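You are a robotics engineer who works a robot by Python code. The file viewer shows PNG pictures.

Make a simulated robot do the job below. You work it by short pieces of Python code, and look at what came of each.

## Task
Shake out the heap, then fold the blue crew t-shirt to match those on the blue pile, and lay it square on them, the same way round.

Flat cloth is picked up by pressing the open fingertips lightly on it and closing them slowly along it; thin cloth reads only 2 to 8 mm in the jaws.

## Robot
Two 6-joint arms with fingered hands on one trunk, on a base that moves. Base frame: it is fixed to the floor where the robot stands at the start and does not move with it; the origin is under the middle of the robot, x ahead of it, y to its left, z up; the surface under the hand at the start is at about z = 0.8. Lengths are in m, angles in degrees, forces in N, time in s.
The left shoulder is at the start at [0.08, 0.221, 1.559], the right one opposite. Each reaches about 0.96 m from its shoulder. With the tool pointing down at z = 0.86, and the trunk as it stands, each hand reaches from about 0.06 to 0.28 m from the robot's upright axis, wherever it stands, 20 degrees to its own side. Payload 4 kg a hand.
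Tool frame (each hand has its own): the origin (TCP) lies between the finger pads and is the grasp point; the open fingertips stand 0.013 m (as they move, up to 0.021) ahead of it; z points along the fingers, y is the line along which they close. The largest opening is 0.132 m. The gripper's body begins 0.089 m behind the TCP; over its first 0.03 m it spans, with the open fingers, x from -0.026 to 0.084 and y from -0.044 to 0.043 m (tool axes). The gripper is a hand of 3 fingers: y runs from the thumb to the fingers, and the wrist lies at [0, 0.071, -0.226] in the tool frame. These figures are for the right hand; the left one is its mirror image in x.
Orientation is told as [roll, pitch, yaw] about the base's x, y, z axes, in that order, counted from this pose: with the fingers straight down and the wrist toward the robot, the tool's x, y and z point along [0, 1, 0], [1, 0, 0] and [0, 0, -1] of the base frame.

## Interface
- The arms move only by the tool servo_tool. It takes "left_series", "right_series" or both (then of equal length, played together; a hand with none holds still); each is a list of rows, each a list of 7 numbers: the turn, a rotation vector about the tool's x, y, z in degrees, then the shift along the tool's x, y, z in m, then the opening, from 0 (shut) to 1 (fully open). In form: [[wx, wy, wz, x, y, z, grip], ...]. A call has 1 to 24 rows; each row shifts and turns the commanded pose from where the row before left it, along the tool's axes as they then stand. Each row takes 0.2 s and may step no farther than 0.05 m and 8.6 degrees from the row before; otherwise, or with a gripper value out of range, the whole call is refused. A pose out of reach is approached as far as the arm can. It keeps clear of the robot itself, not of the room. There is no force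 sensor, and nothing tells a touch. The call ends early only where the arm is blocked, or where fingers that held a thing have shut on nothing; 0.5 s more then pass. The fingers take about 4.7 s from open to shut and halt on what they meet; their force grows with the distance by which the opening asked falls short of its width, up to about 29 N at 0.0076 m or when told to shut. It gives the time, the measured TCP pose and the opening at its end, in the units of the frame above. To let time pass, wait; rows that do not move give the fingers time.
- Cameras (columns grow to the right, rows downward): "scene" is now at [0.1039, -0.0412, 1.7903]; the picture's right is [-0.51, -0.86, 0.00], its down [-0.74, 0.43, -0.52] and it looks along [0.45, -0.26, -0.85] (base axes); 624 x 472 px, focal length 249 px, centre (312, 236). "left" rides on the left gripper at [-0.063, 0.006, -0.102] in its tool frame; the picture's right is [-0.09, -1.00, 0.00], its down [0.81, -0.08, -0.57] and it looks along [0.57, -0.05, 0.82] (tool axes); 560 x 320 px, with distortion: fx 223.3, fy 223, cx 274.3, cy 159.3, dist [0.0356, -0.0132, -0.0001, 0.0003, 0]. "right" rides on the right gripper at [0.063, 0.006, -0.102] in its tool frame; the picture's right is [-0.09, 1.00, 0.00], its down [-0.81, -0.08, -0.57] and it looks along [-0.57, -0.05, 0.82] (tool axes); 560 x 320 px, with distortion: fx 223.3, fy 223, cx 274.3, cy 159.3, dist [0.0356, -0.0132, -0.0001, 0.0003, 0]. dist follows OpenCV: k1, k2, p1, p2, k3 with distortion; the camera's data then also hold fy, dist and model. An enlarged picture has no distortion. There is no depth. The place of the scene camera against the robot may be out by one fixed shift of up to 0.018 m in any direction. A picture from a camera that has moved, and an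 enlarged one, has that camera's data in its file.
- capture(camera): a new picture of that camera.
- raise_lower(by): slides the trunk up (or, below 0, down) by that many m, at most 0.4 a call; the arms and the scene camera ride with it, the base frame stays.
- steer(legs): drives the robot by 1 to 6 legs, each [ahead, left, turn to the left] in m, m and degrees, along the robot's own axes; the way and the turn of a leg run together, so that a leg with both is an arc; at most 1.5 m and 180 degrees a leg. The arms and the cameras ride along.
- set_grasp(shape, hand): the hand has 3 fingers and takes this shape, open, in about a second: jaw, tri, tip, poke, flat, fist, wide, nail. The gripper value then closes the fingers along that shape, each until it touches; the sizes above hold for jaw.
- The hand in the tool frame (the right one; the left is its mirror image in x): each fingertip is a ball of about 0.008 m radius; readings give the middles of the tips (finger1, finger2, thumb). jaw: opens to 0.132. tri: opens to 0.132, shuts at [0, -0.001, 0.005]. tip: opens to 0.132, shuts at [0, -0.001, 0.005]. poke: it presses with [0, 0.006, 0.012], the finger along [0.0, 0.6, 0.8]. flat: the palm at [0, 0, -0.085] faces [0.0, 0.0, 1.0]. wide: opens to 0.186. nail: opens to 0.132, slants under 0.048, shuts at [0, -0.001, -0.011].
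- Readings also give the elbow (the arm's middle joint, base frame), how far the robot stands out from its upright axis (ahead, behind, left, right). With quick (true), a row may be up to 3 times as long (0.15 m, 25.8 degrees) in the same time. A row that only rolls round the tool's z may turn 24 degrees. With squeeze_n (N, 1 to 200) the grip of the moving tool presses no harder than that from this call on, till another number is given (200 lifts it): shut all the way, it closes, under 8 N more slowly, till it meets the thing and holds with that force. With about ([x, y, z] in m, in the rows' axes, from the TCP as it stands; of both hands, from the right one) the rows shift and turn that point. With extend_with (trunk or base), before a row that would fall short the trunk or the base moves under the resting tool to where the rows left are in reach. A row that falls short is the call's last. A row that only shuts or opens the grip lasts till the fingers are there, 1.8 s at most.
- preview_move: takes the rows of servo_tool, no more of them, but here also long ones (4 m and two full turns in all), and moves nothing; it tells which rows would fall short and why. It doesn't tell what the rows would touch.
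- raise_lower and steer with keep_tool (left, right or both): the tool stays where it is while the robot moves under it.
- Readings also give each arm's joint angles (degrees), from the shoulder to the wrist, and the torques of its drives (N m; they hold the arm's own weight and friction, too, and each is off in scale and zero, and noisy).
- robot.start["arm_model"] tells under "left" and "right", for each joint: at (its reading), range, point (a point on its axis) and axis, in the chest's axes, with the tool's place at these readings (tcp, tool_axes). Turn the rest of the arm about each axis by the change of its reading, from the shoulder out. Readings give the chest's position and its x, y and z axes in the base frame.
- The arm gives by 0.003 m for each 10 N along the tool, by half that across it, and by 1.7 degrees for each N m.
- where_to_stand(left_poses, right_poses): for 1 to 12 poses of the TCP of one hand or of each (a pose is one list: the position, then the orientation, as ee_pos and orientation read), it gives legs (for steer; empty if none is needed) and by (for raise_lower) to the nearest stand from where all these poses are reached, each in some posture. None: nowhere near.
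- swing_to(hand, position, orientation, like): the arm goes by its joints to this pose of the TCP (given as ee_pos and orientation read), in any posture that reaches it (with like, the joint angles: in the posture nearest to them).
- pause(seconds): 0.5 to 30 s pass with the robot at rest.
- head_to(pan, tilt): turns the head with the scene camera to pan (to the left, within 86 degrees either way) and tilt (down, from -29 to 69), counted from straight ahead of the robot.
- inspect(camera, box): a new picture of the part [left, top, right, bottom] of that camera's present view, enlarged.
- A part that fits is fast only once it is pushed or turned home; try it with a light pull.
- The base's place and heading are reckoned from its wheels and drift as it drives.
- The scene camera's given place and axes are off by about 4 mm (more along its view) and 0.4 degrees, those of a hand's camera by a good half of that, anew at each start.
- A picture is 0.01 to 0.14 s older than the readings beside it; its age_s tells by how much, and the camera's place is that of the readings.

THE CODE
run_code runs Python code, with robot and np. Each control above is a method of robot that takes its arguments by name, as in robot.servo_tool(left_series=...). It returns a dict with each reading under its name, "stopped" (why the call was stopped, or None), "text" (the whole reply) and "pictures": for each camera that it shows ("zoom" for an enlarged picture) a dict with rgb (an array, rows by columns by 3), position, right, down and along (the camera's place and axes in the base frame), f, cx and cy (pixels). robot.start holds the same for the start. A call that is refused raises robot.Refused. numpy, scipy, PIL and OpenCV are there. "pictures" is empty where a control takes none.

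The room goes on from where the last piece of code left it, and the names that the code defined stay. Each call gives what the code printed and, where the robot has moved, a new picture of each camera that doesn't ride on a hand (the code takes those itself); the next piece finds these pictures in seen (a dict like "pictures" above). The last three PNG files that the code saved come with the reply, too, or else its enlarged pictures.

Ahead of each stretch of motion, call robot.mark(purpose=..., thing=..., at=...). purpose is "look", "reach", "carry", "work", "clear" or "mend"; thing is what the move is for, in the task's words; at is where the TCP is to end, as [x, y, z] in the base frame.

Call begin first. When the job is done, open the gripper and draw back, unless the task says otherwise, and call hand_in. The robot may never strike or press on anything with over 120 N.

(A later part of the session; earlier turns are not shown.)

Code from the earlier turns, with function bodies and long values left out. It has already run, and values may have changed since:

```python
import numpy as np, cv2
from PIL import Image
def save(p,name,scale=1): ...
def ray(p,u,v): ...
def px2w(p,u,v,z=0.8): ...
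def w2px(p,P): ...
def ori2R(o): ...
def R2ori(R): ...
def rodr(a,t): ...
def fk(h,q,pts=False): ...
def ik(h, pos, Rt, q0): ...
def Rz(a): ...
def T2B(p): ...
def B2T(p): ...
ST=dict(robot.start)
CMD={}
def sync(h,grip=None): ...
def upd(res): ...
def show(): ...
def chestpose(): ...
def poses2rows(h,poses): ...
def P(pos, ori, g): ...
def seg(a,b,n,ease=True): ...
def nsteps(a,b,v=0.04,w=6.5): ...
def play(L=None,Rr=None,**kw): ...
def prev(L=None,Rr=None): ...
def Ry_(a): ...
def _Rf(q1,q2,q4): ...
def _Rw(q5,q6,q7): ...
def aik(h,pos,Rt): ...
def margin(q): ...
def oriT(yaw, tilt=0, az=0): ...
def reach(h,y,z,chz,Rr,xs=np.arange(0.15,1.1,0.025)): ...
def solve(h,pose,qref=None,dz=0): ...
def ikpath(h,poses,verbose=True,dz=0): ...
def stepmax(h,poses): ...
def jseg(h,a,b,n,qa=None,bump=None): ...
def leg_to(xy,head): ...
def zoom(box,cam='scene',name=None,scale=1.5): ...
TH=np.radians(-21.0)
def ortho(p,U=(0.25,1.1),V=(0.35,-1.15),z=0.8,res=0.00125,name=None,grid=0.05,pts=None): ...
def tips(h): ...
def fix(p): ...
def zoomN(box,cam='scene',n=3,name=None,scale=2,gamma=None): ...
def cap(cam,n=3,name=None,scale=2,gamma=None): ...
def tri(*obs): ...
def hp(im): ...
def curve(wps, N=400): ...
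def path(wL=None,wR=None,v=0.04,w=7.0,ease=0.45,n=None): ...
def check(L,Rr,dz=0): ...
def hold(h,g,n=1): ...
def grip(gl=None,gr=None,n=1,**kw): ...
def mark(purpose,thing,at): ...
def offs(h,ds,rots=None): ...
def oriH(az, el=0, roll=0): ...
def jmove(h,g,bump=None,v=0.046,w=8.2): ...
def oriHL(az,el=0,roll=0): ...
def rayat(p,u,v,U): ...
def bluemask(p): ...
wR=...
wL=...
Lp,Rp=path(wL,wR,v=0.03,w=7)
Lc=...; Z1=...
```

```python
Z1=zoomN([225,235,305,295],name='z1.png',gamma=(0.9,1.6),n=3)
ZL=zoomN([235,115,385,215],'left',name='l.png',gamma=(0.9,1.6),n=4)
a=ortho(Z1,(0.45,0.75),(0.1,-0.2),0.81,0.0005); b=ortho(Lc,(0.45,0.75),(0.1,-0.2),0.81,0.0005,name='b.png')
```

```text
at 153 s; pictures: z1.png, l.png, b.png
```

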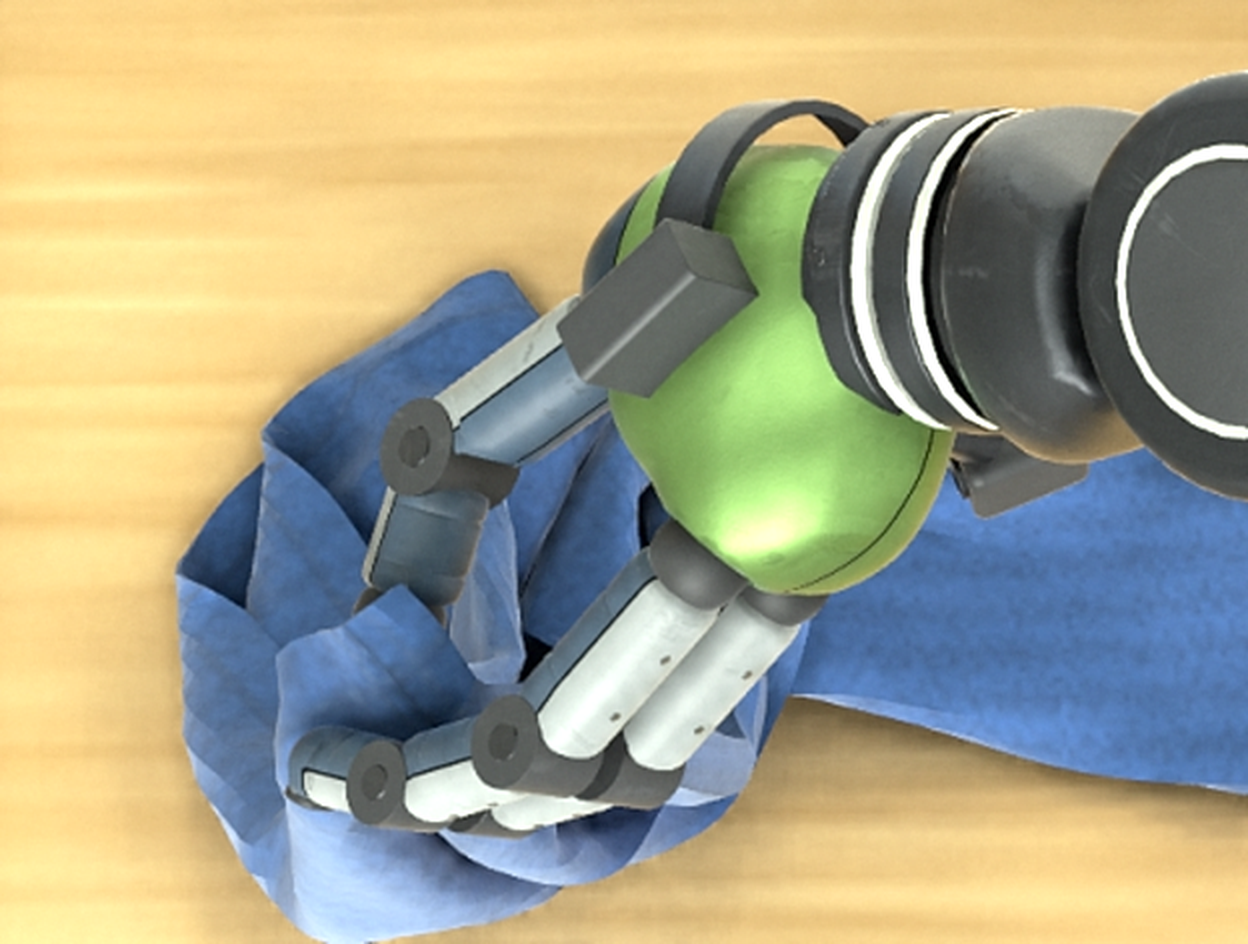

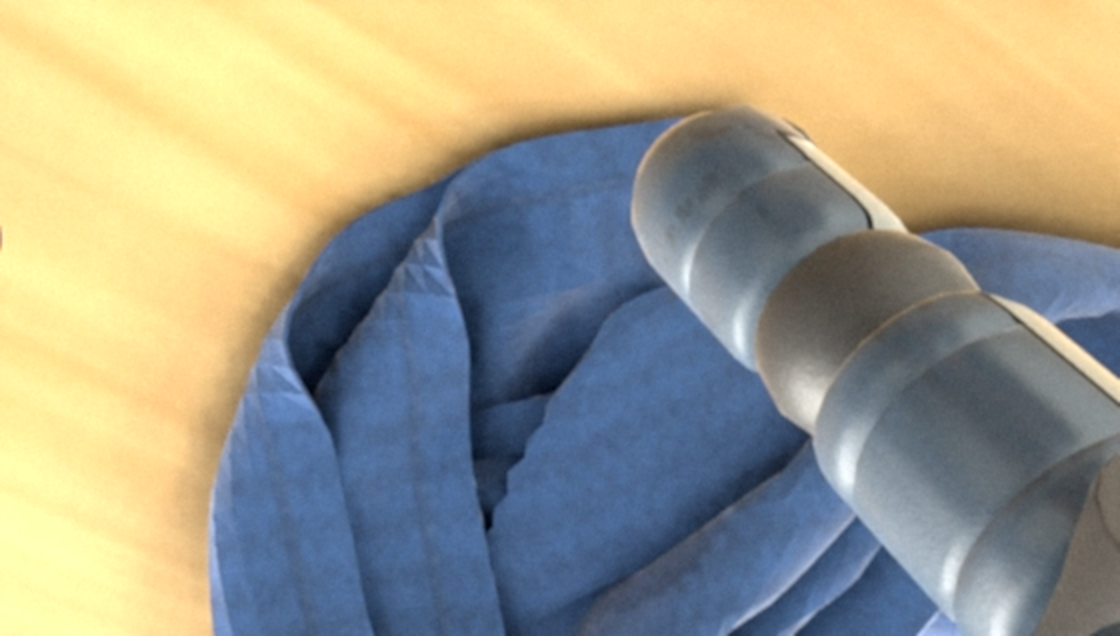

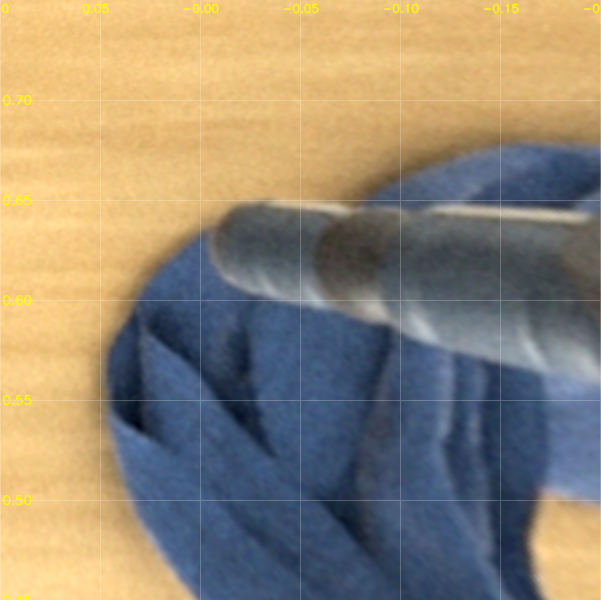

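```python
wR=[P([0.36,-0.17,1.03],oriH(125,-48,-170),0)]
wL=[P([0.63,-0.02,0.90],oriT(95,5,0),0.42)]
Lp,Rp=path(wL,wR,v=0.028,w=6)
if check(Lp,Rp):
    mark('reach','the hem corner of the blue t-shirt',[0.625,-0.03,0.815]); play(Lp,Rp); show()
    Z1=zoomN([225,225,335,308],name='z1.png',gamma=(0.9,1.5),n=2)
    Lc=cap('left',name='l.png',gamma=(0.9,1.4),n=3)
    ortho(Lc,(0.45,0.75),(0.1,-0.2),0.805,0.0004,name='b.png')
```

```text
left margins [29, 29, 30, 30, 31, 32, 33, 33] maxjump 3.7 end q [ 12.  24.   0.  55.  41. -82.  73.]
  n 8 step (np.float64(4.0), np.float64(0.026))
right margins [9, 9, 9, 9, 9, 8, 8, 8] maxjump 2.3 end q [ -32.   -7.    0.  108.   32.  -61. -164.]
  n 8 step (np.float64(2.1), np.float64(0.016))
left T [ 0.6303 -0.0194  0.8997] [-5.1  0.5 95. ] w 0.0562 err [ 0.5  0.4 -0.3] q [12.9, 22.9, 0.0, 56.1, 41.1, -82.6, 73.7]
right T [ 0.3596 -0.1703  1.0319] [ -41.7   -6.7 -152.3] w 0.0 err [-0.5 -0.2  1.9] q [-32.3, -7.8, 0.0, 108.5, 32.0, -61.4, -163.3]
t 155.6 stopped None base [-0.08, -0.2732, -21.3] chest [-0.0752, -0.2708, 1.5586]
at 156 s; pictures: scene, z1.png, l.png, b.png
```

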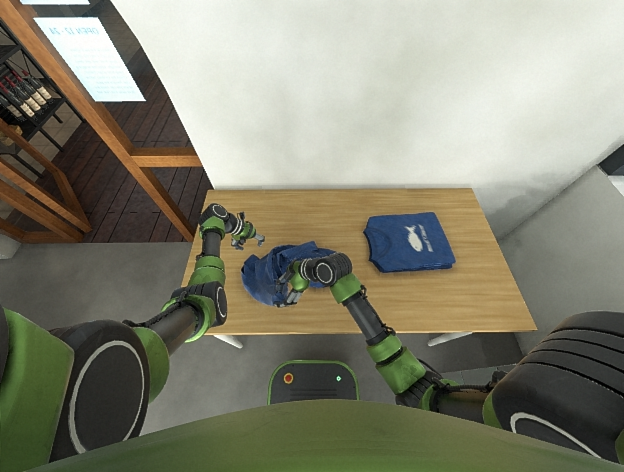

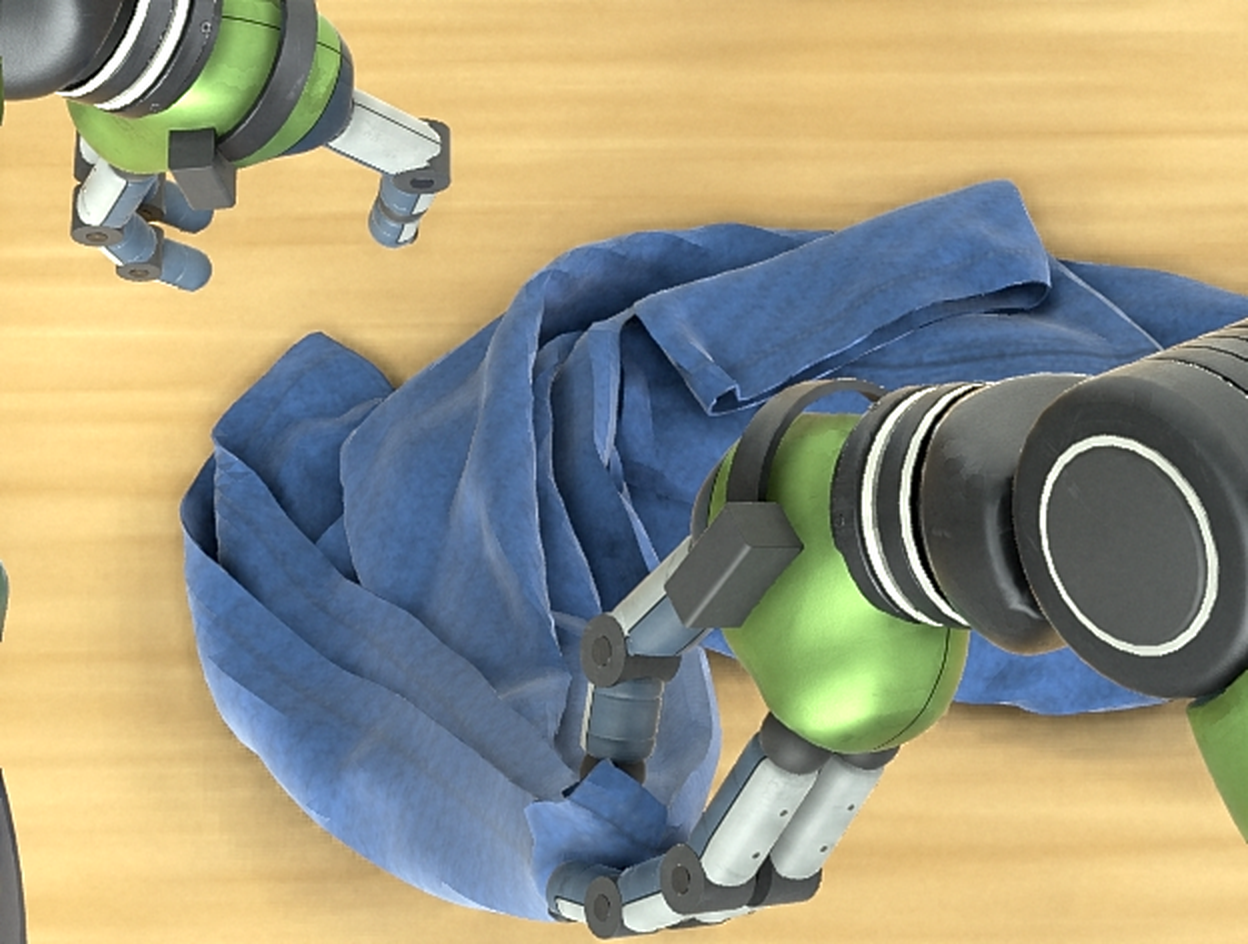

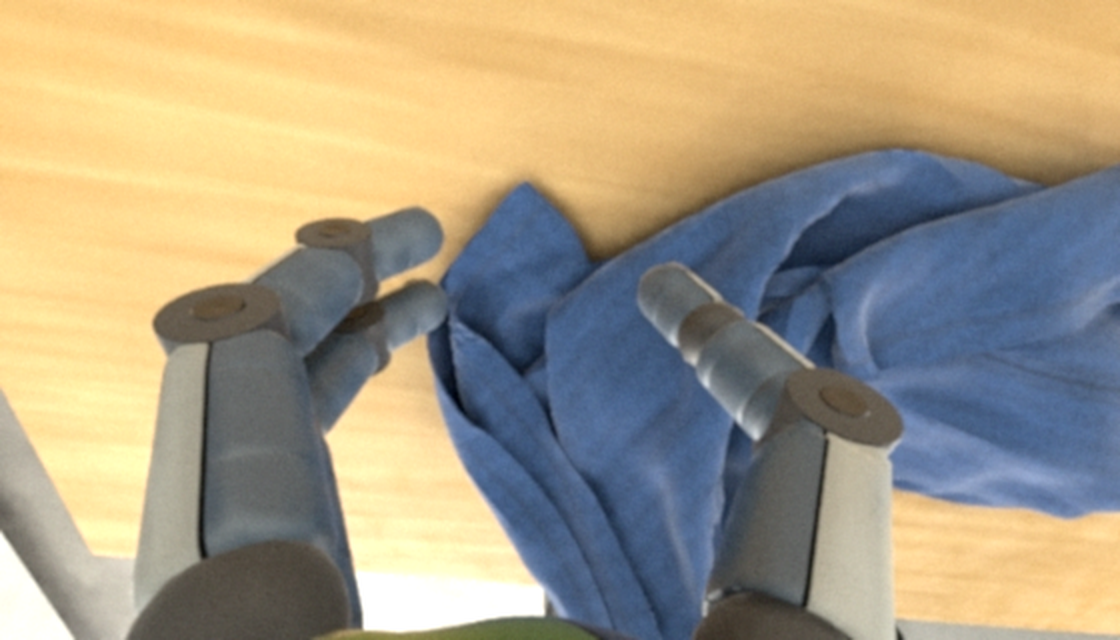

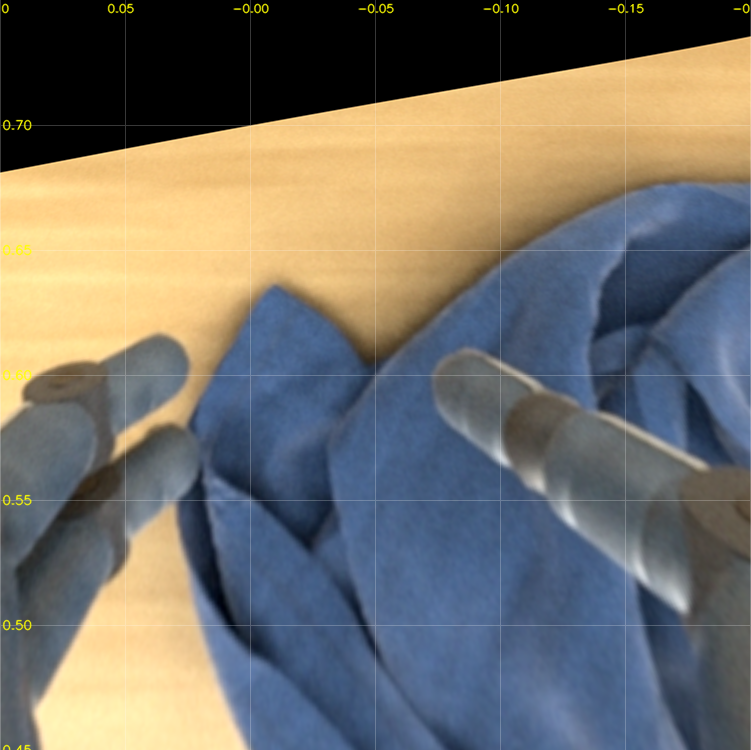

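```python
print(tri((Z1,318/2,333/2),(Lc,526/2,182/2)))
print(ST['left_fingertips'])
Rg=oriT(90,0,0)
Lp,_=path([P([0.612,-0.009,0.86],Rg,0.33),P([0.607,-0.008,0.826],Rg,0.33)],None,v=0.02,w=5)
check(Lp,None); play(Lp); 
def st(h):
    print(h,'z %.4f err %.4f'%(ST[h+'_ee_pos'][2],ST[h+'_ee_pos'][2]-CMD[h][0][2]),'tipz',(tips(h)[:,2]-0.008).round(4),'w',ST[h+'_gripper_width'],ST[h+'_fingertips'],'tq',ST[h+'_joint torques'])
st('left')
Lc2=cap('left',name='l.png',gamma=(0.9,1.4),n=3)
```

```text
(array([ 0.6366, -0.0104,  0.8057]), [0.0008, 0.0008])
[[-0.0118, 0.0347, 0.005], [0.0125, 0.0362, 0.0062], [0.0003, -0.0373, 0.0043]]
left margins [33, 33, 34, 28, 15, -99] maxjump 13.7 end q [ 14.  38.   0.  17.  41. -71.  57.]
  n 6 step (np.float64(2.8), np.float64(0.018))
left z 0.8271 err 0.0011 tipz [0.8139 0.8144 0.8151] w 0.0441 [[-0.0118, 0.03, 0.0053], [0.0127, 0.0295, 0.0047], [0.0002, -0.0312, 0.0039]] tq [0.6, 20.39, 1.63, 4.91, 0.02, -0.42, 0.04]
at 158 s; pictures: scene, l.png
```

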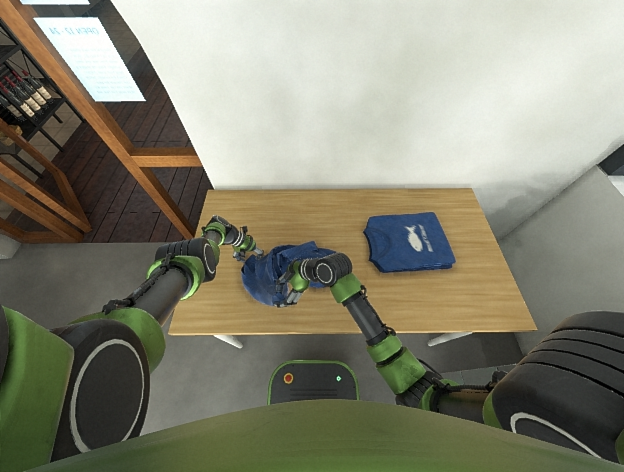

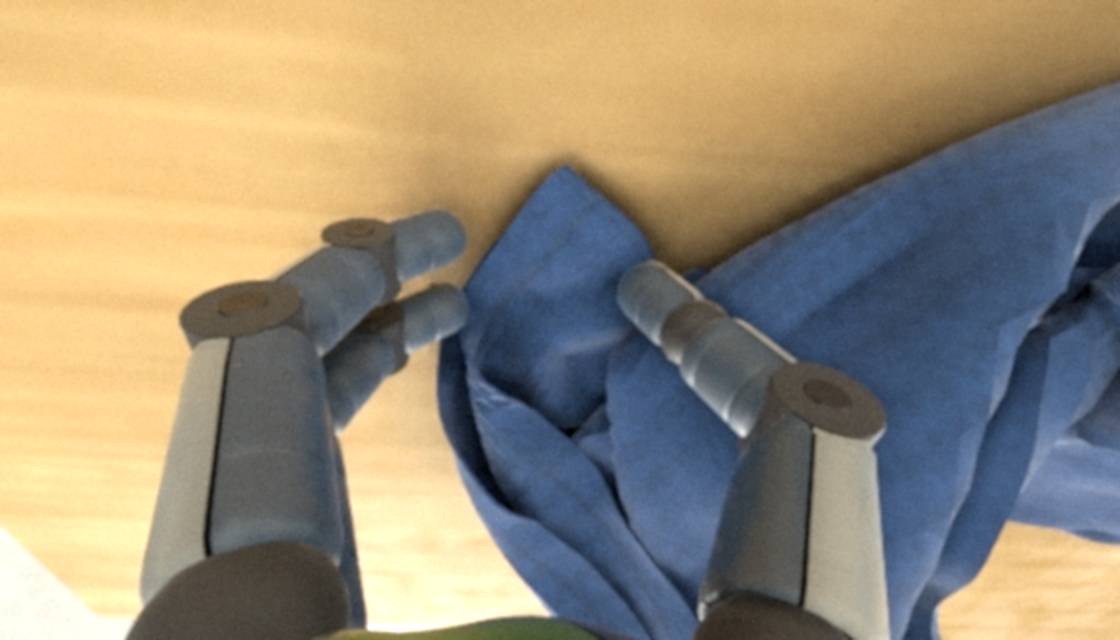

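```python
show(); print(tri((Lc2,564/2,165/2),(Lc,526/2,182/2)))
upd(robot.raise_lower(by=-0.06,keep_tool='both')); show(); st('left')
```

```text
left T [ 0.6076 -0.0069  0.8271] [-0.1 -0.1 90.1] w 0.0441 err [1.  0.8 1.1] q [14.1, 38.5, 0.0, 14.9, 41.5, -70.2, 55.7]
right T [ 0.3593 -0.1703  1.032 ] [ -41.7   -6.7 -152.3] w 0.0 err [-0.8 -0.1  2. ] q [-32.3, -7.8, 0.0, 108.6, 32.0, -61.4, -163.3]
t 157.5 stopped None base [-0.08, -0.2732, -21.3] chest [-0.0752, -0.2708, 1.5586]
(array([ 0.6337, -0.0093,  0.7965]), [0.0006, 0.0006])
left T [ 0.607  -0.0067  0.8286] [-0.1 -0.1 90.2] w 0.0441 err [0.5 1.2 2.6] q [14.2, 24.7, 0.0, 51.7, 38.6, -87.9, 70.7]
right T [ 0.3592 -0.17    1.0322] [ -41.7   -6.8 -152.3] w 0.0 err [-0.8  0.3  2.2] q [-32.4, -6.3, 0.0, 117.3, 29.6, -70.2, -157.5]
t 159.4 stopped None base [-0.08, -0.2732, -21.3] chest [-0.0752, -0.2708, 1.4984]
left z 0.8286 err 0.0026 tipz [0.8154 0.8159 0.8166] w 0.0441 [[-0.0118, 0.03, 0.0053], [0.0127, 0.0295, 0.0047], [0.0002, -0.0312, 0.0039]] tq [-0.43, 17.29, 1.54, 6.91, 0.22, -0.35, 0.01]
at 159 s; pictures: scene
```

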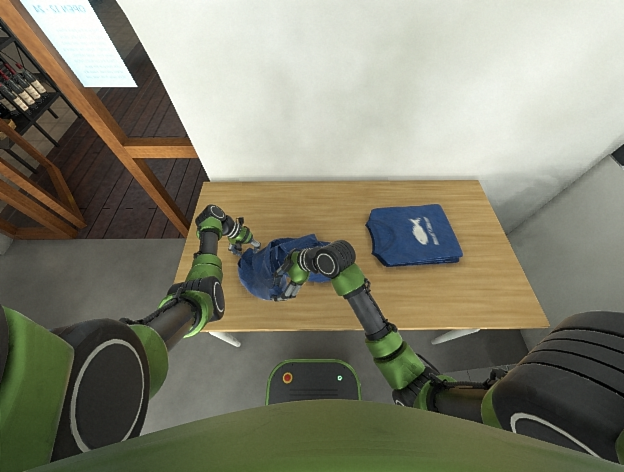

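```python
sync('left'); sync('right')
def down(h,dz,g=None,n=1):
    p,Rr,g0=CMD[h]; s=[(p+np.array([0,0,-dz*(i+1)/n]),Rr,g0 if g is None else g0+(g-g0)*(i+1)/n) for i in range(n)]
    return play(s,None) if h=='left' else play(None,s)
down('left',0.010); st('left'); t0=np.array(ST['left_joint torques']); e0=ST['left_ee_pos'][2]-CMD['left'][0][2]
for i in range(5):
    down('left',0.003); st('left')
    if t0[1]-ST['left_joint torques'][1]>1.5 or ST['left_ee_pos'][2]-CMD['left'][0][2]-e0>0.0012: break
Lc2=cap('left',name='l.png',gamma=(0.9,1.4),n=2)
```

```text
left z 0.8189 err 0.0003 tipz [0.8057 0.8062 0.8069] w 0.0441 [[-0.0118, 0.03, 0.0053], [0.0127, 0.0295, 0.0047], [0.0002, -0.0312, 0.0039]] tq [0.52, 17.15, 1.81, 6.19, 0.13, -0.23, -0.1]
left z 0.8166 err 0.0010 tipz [0.8033 0.8039 0.8047] w 0.0439 [[-0.0118, 0.03, 0.0053], [0.0127, 0.0295, 0.0047], [0.0002, -0.0312, 0.0039]] tq [0.68, 16.93, 1.65, 5.46, -0.04, -0.08, -0.07]
left z 0.8158 err 0.0032 tipz [0.8024 0.8029 0.8041] w 0.0443 [[-0.0118, 0.03, 0.0053], [0.0127, 0.0295, 0.0047], [0.0002, -0.0312, 0.0039]] tq [0.77, 14.94, 1.96, 4.75, -0.44, 0.31, -0.16]
at 161 s; pictures: scene, l.png
```

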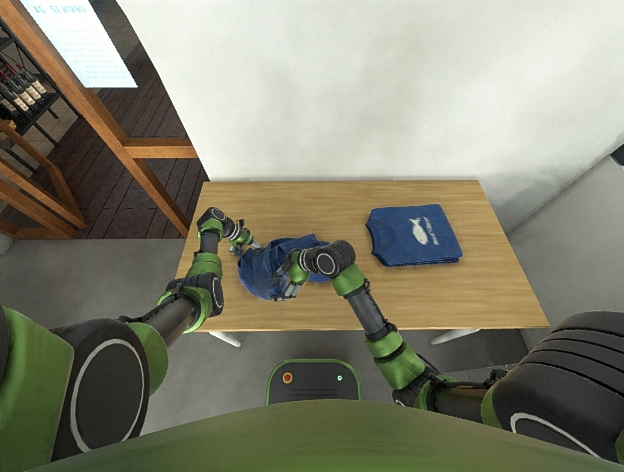

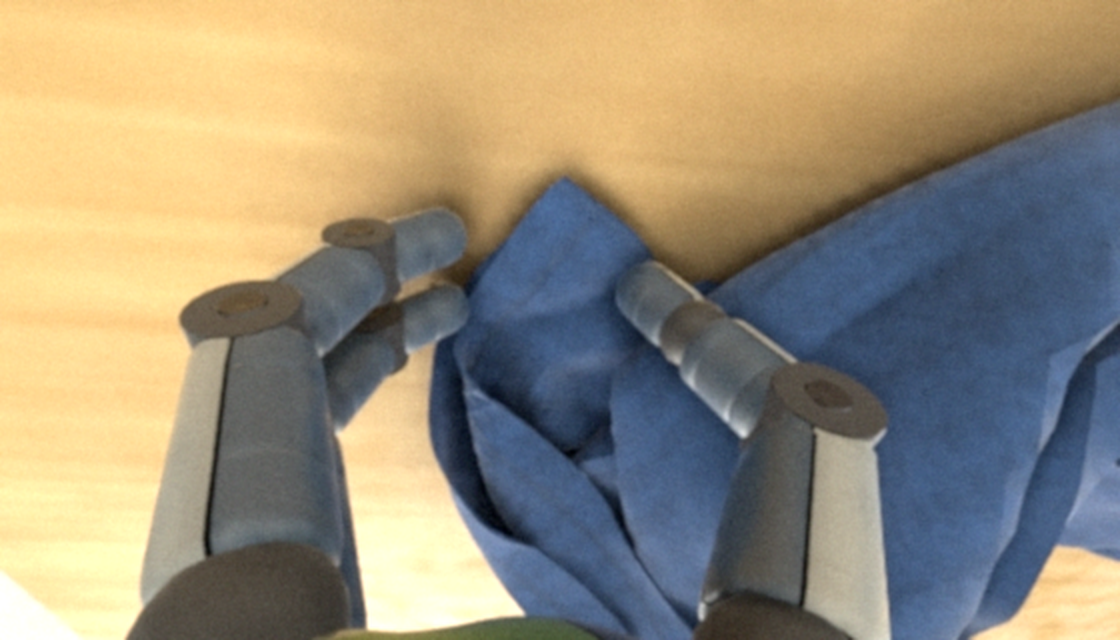

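```python
down('left',-0.0012,g=0.30); grip(gl=0,n=1); st('left')
Lc2=cap('left',name='l0.png',gamma=(0.9,1.4),n=2)
mark('work','the blue t-shirt (lift by its hem corner)',[0.61,0.02,0.92])
Lp,_=path([P([0.615,0.0,0.86],oriT(92,3),0),P([0.63,0.02,0.93],oriT(100,10),0)],None,v=0.03); play(Lp); st('left')
Lc2=cap('left',name='l.png',gamma=(0.9,1.4),n=2)
Z1=zoomN([200,200,340,305],name='z1.png',gamma=(0.9,1.5),n=1)
```

```text
left z 0.8136 err -0.0002 tipz [0.8035 0.8037 0.8057] w 0.013 [[-0.0121, 0.0064, 0.0021], [0.0127, 0.0071, 0.0019], [0.0004, -0.0063, -0.0001]] tq [0.75, 17.89, 1.89, 6.53, 0.1, -0.24, -0.02]
left z 0.9295 err -0.0005 tipz [0.9213 0.9163 0.9217] w 0.0103 [[-0.0121, 0.0064, 0.0021], [0.012, 0.0077, 0.003], [0.0004, -0.0063, -0.0001]] tq [0.66, 16.02, 1.95, 7.62, 0.13, 0.07, -0.08]
at 166 s; pictures: scene, l0.png, l.png, z1.png
```

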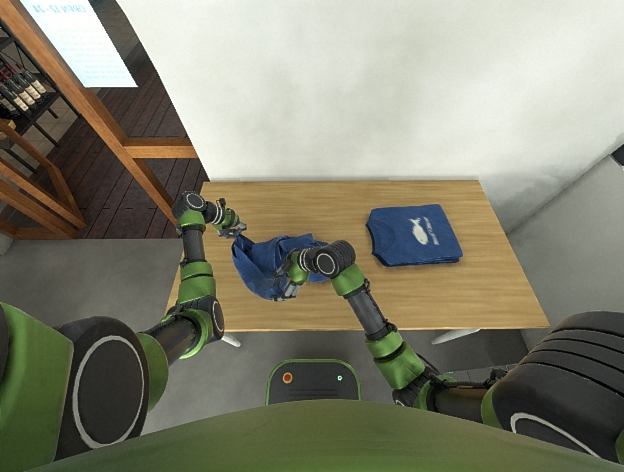

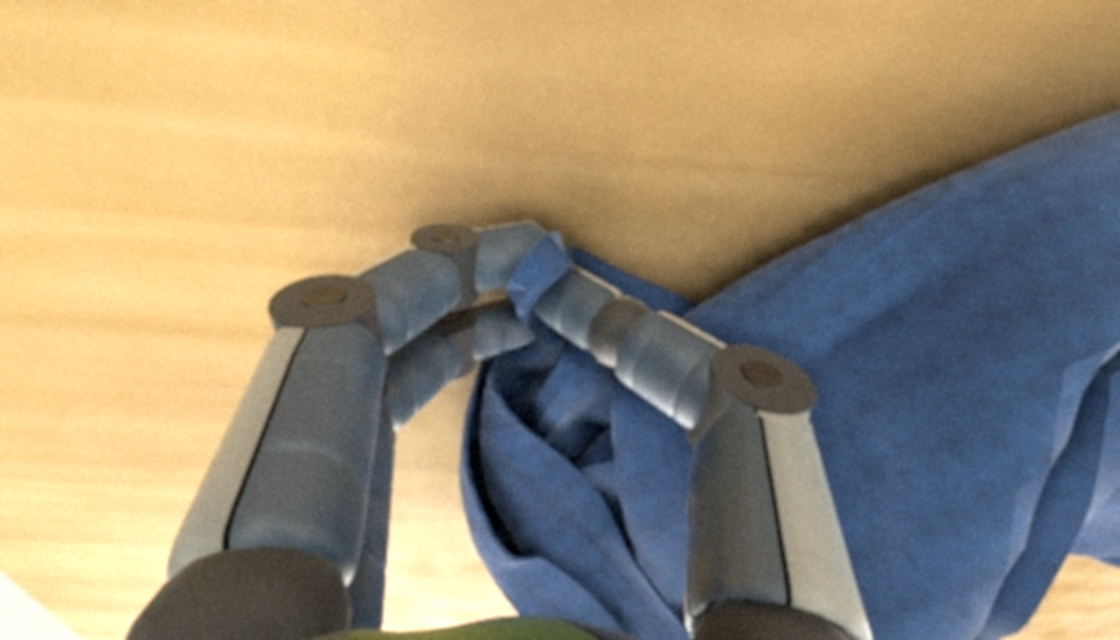

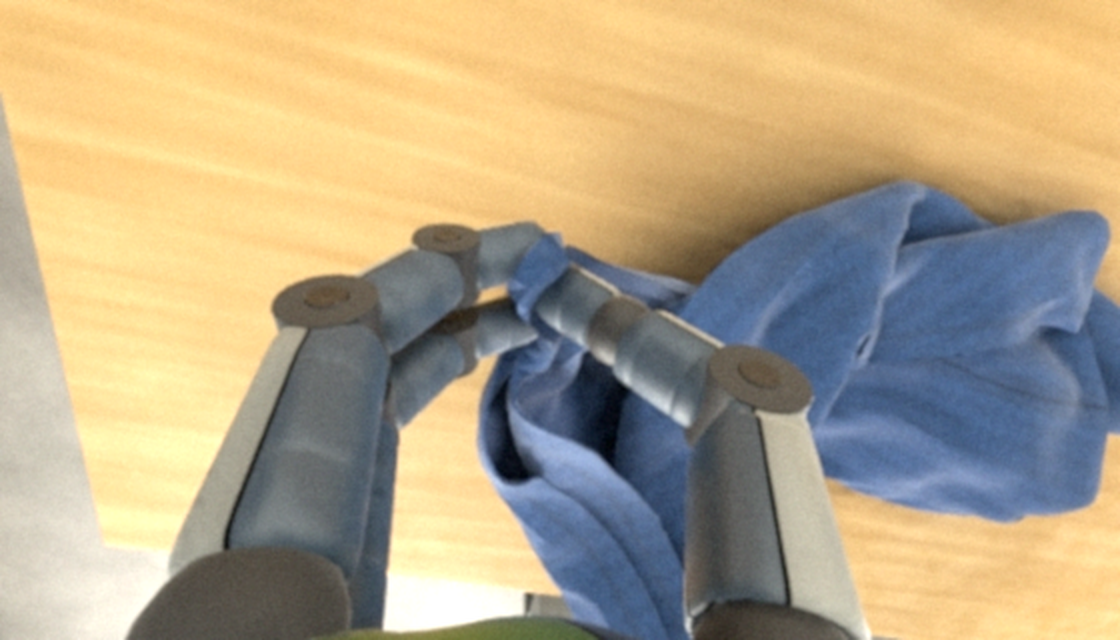

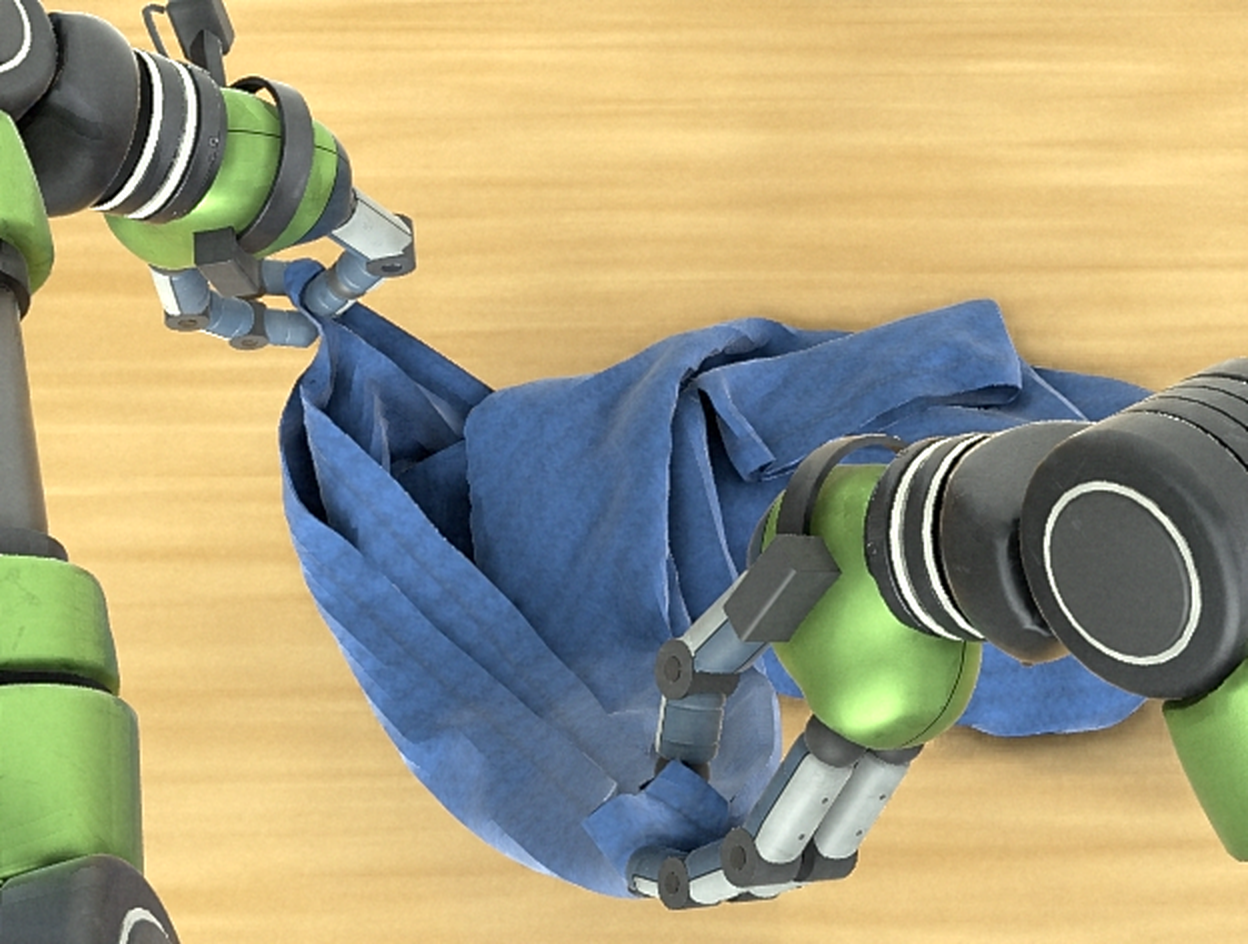

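```python
wR=[P([0.47,-0.30,1.20],oriH(115,-25,-176),0),P([0.58,-0.43,1.42],oriH(102,-10,-180),0),P([0.62,-0.475,1.56],oriH(95,-8,-180),0)]
wL=[P([0.62,-0.01,1.15],oriT(100,40,-15),0),P([0.62,-0.05,1.40],oriT(88,62,-25),0),P([0.62,-0.07,1.56],oriT(80,70,-32),0)]
Lp,Rp=path(wL,wR,v=0.042,w=7.5)
print([round(float(np.linalg.norm(a[0]-b[0])),3) for a,b in zip(Lp,Rp)])
if check(Lp,Rp):
    mark('work','the blue t-shirt (spread and shake out)',[0.62,-0.07,1.56]); play(Lp,Rp); show()
    Z0=zoomN([130,0,490,272],name='z0.png',gamma=(0.9,1.4),n=1)
    ds=[[0.0,0,0.08],[0.0,0,-0.04],[0,0,0.08],[0,0,0.0]]
    Lp=offs('left',ds); Rp=offs('right',ds)
    if check(Lp,Rp): play(Lp,Rp,quick=True); upd(robot.pause(seconds=1)); show()
    Z1=zoomN([130,0,490,272],name='z1.png',gamma=(0.9,1.4),n=1)
```

```text
[0.342, 0.335, 0.329, 0.327, 0.326, 0.328, 0.332, 0.338, 0.346, 0.354, 0.363, 0.372, 0.38, 0.387, 0.394, 0.399, 0.403, 0.405]
left margins [23, 21, 20, 20, 20, 20, 20, 19, 18, 18, 18, 19, 19, 20, 20, 21, 22, 23] maxjump 7.5 end q [ 24.  49.   0. 122.  92. -92. 110.]
  n 18 step (np.float64(5.2), np.float64(0.041))
right margins [13, 11, 11, 11, 13, 15, 18, 21, 23, 23, 23, 23, 24, 25, 25, 25, 25, 25] maxjump 6.4 end q [  23.   53.    0.  100.   77.  -90. -122.]
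  n 18 step (np.float64(4.2), np.float64(0.041))
left T [ 0.6206 -0.071   1.5595] [-68.7  20.7  65.8] w 0.0101 err [ 0.2 -1.2 -0.5] q [24.7, 48.7, 0.0, 123.2, 92.7, -92.2, 111.0]
right T [ 0.6178 -0.4758  1.5591] [-8.190e+01  1.000e-01 -1.752e+02] w 0.0 err [-2.4  0.  -0.9] q [23.5, 52.4, 0.0, 102.3, 76.9, -90.5, -120.2]
t 170.6 stopped None base [-0.08, -0.2732, -21.3] chest [-0.074, -0.2724, 1.4984]
left margins [23, 23, 23, 23] maxjump 18.7 end q [ 24.  49.   0. 122.  93. -92. 110.]
  n 4 step (np.float64(0.0), np.float64(0.12))
right margins [24, 26, 24, 25] maxjump 15.6 end q [  23.   53.    0.  100.   77.  -90. -121.]
  n 4 step (np.float64(0.0), np.float64(0.12))
left T [ 0.6199 -0.0706  1.5596] [-68.6  20.6  65.8] w 0.0101 err [-0.3 -0.6 -0.4] q [24.8, 48.8, 0.0, 123.2, 92.8, -92.4, 111.1]
right T [ 0.6181 -0.4758  1.5595] [-8.190e+01  1.000e-01 -1.752e+02] w 0.0 err [-2.1 -0.1 -0.5] q [23.5, 52.5, 0.0, 102.2, 76.9, -90.5, -120.2]
t 173.9 stopped None base [-0.08, -0.2732, -21.3] chest [-0.074, -0.2724, 1.4984]
at 174 s; pictures: scene, z0.png, z1.png
```

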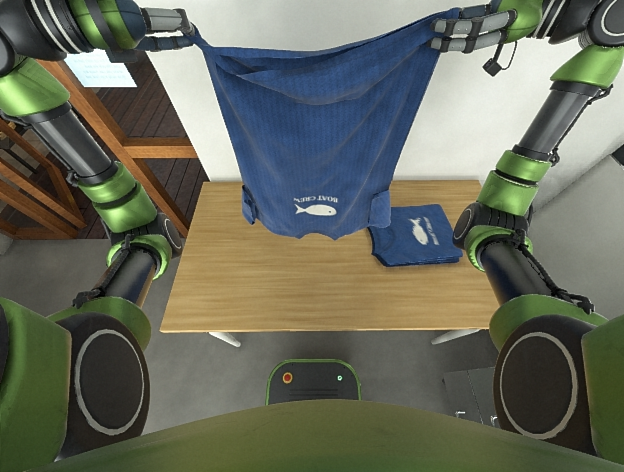

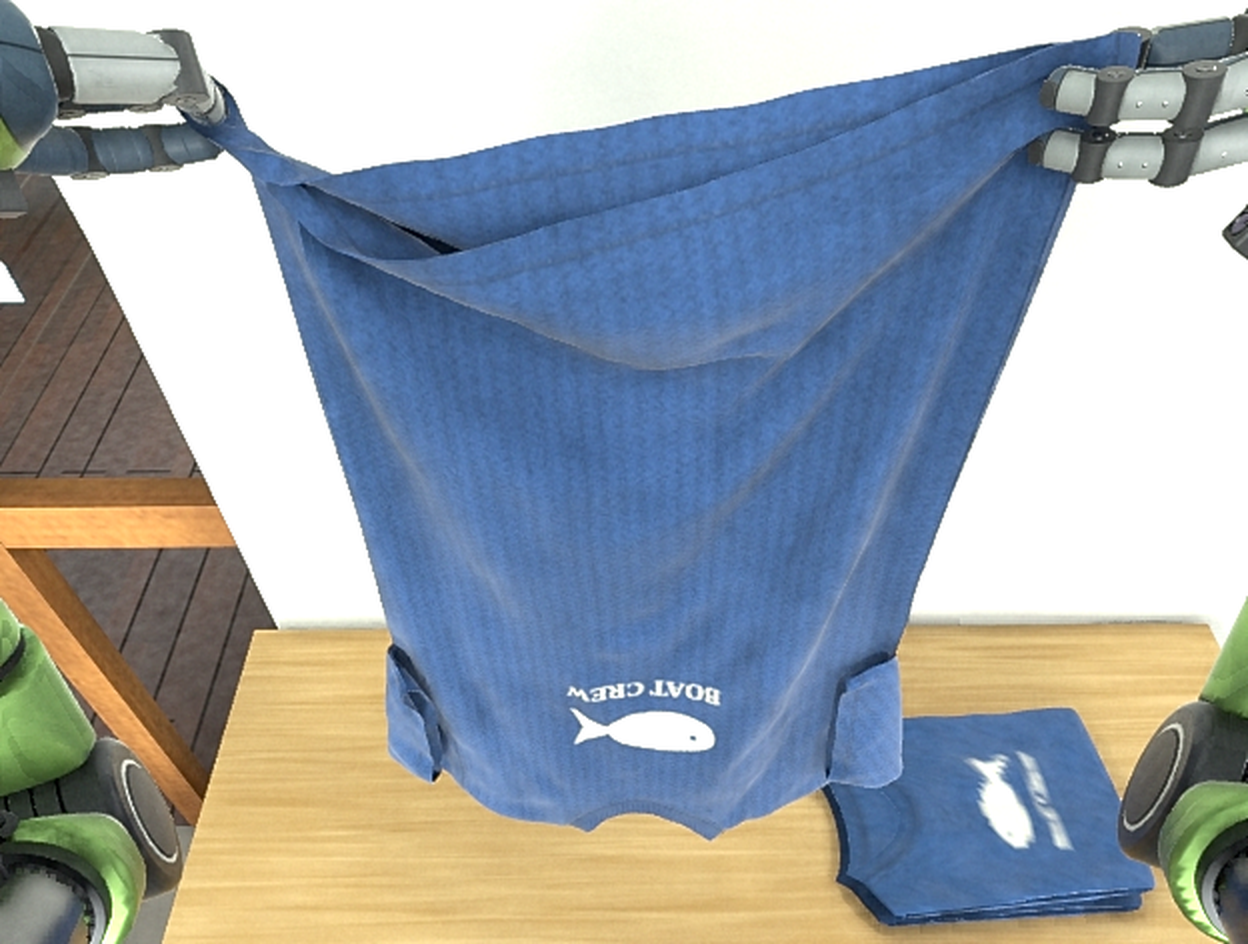

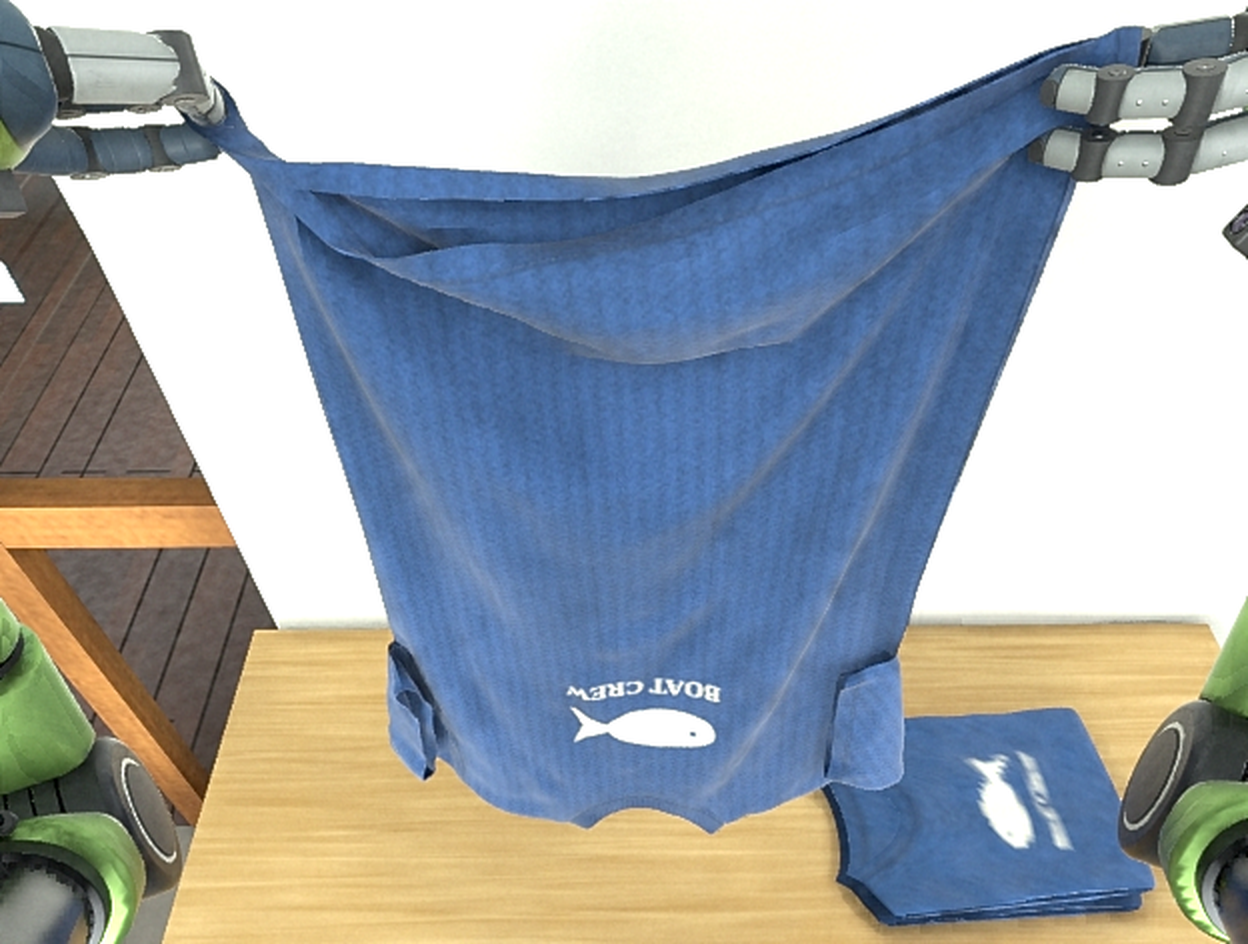

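```python
def orthoV(p,U,V=(0.1,-0.65),Zr=(0.8,1.62),res=0.001,name=None,grid=0.05):
    zs=np.arange(Zr[1],Zr[0],-res); vs=np.arange(V[0],V[1],-res); ZZ,VV=np.meshgrid(zs,vs,indexing='ij')
    Pw=np.stack([np.full_like(ZZ,U),VV,ZZ],-1)@Rz(TH).T; u,v=w2px(p,Pw)
    im=cv2.remap(np.asarray(p['rgb']).astype(np.uint8),(u-0.5).astype(np.float32),(v-0.5).astype(np.float32),cv2.INTER_CUBIC); ov=im.copy()
    for a in np.arange(np.ceil(Zr[0]/grid)*grid,Zr[1],grid):
        y=int(round((Zr[1]-a)/res)); cv2.line(ov,(0,y),(im.shape[1],y),(255,255,255),1); cv2.putText(im,'%.2f'%a,(2,y+4),0,0.42,(255,0,0),1,cv2.LINE_AA)
    for a in np.arange(np.ceil(V[1]/grid)*grid,V[0],grid):
        x=int(round((V[0]-a)/res)); cv2.line(ov,(x,0),(x,im.shape[0]),(255,255,255),1); cv2.putText(im,'%.2f'%a,(x-18,12),0,0.38,(255,0,0),1,cv2.LINE_AA)
    Image.fromarray(cv2.addWeighted(ov,0.25,im,0.75,0)).save(name)
Z2=zoomN([225,140,405,276],name='z2.png',gamma=(0.9,1.4),n=1)
orthoV(Z1,0.63,name='v.png')
Zp=zoomN([358,195,470,279],n=3); ortho(Zp,(0.5,0.92),(-0.45,-0.95),z=0.835,res=0.0005,name='pile_o.png')
```

```text
at 174 s; pictures: z2.png, v.png, pile_o.png
```

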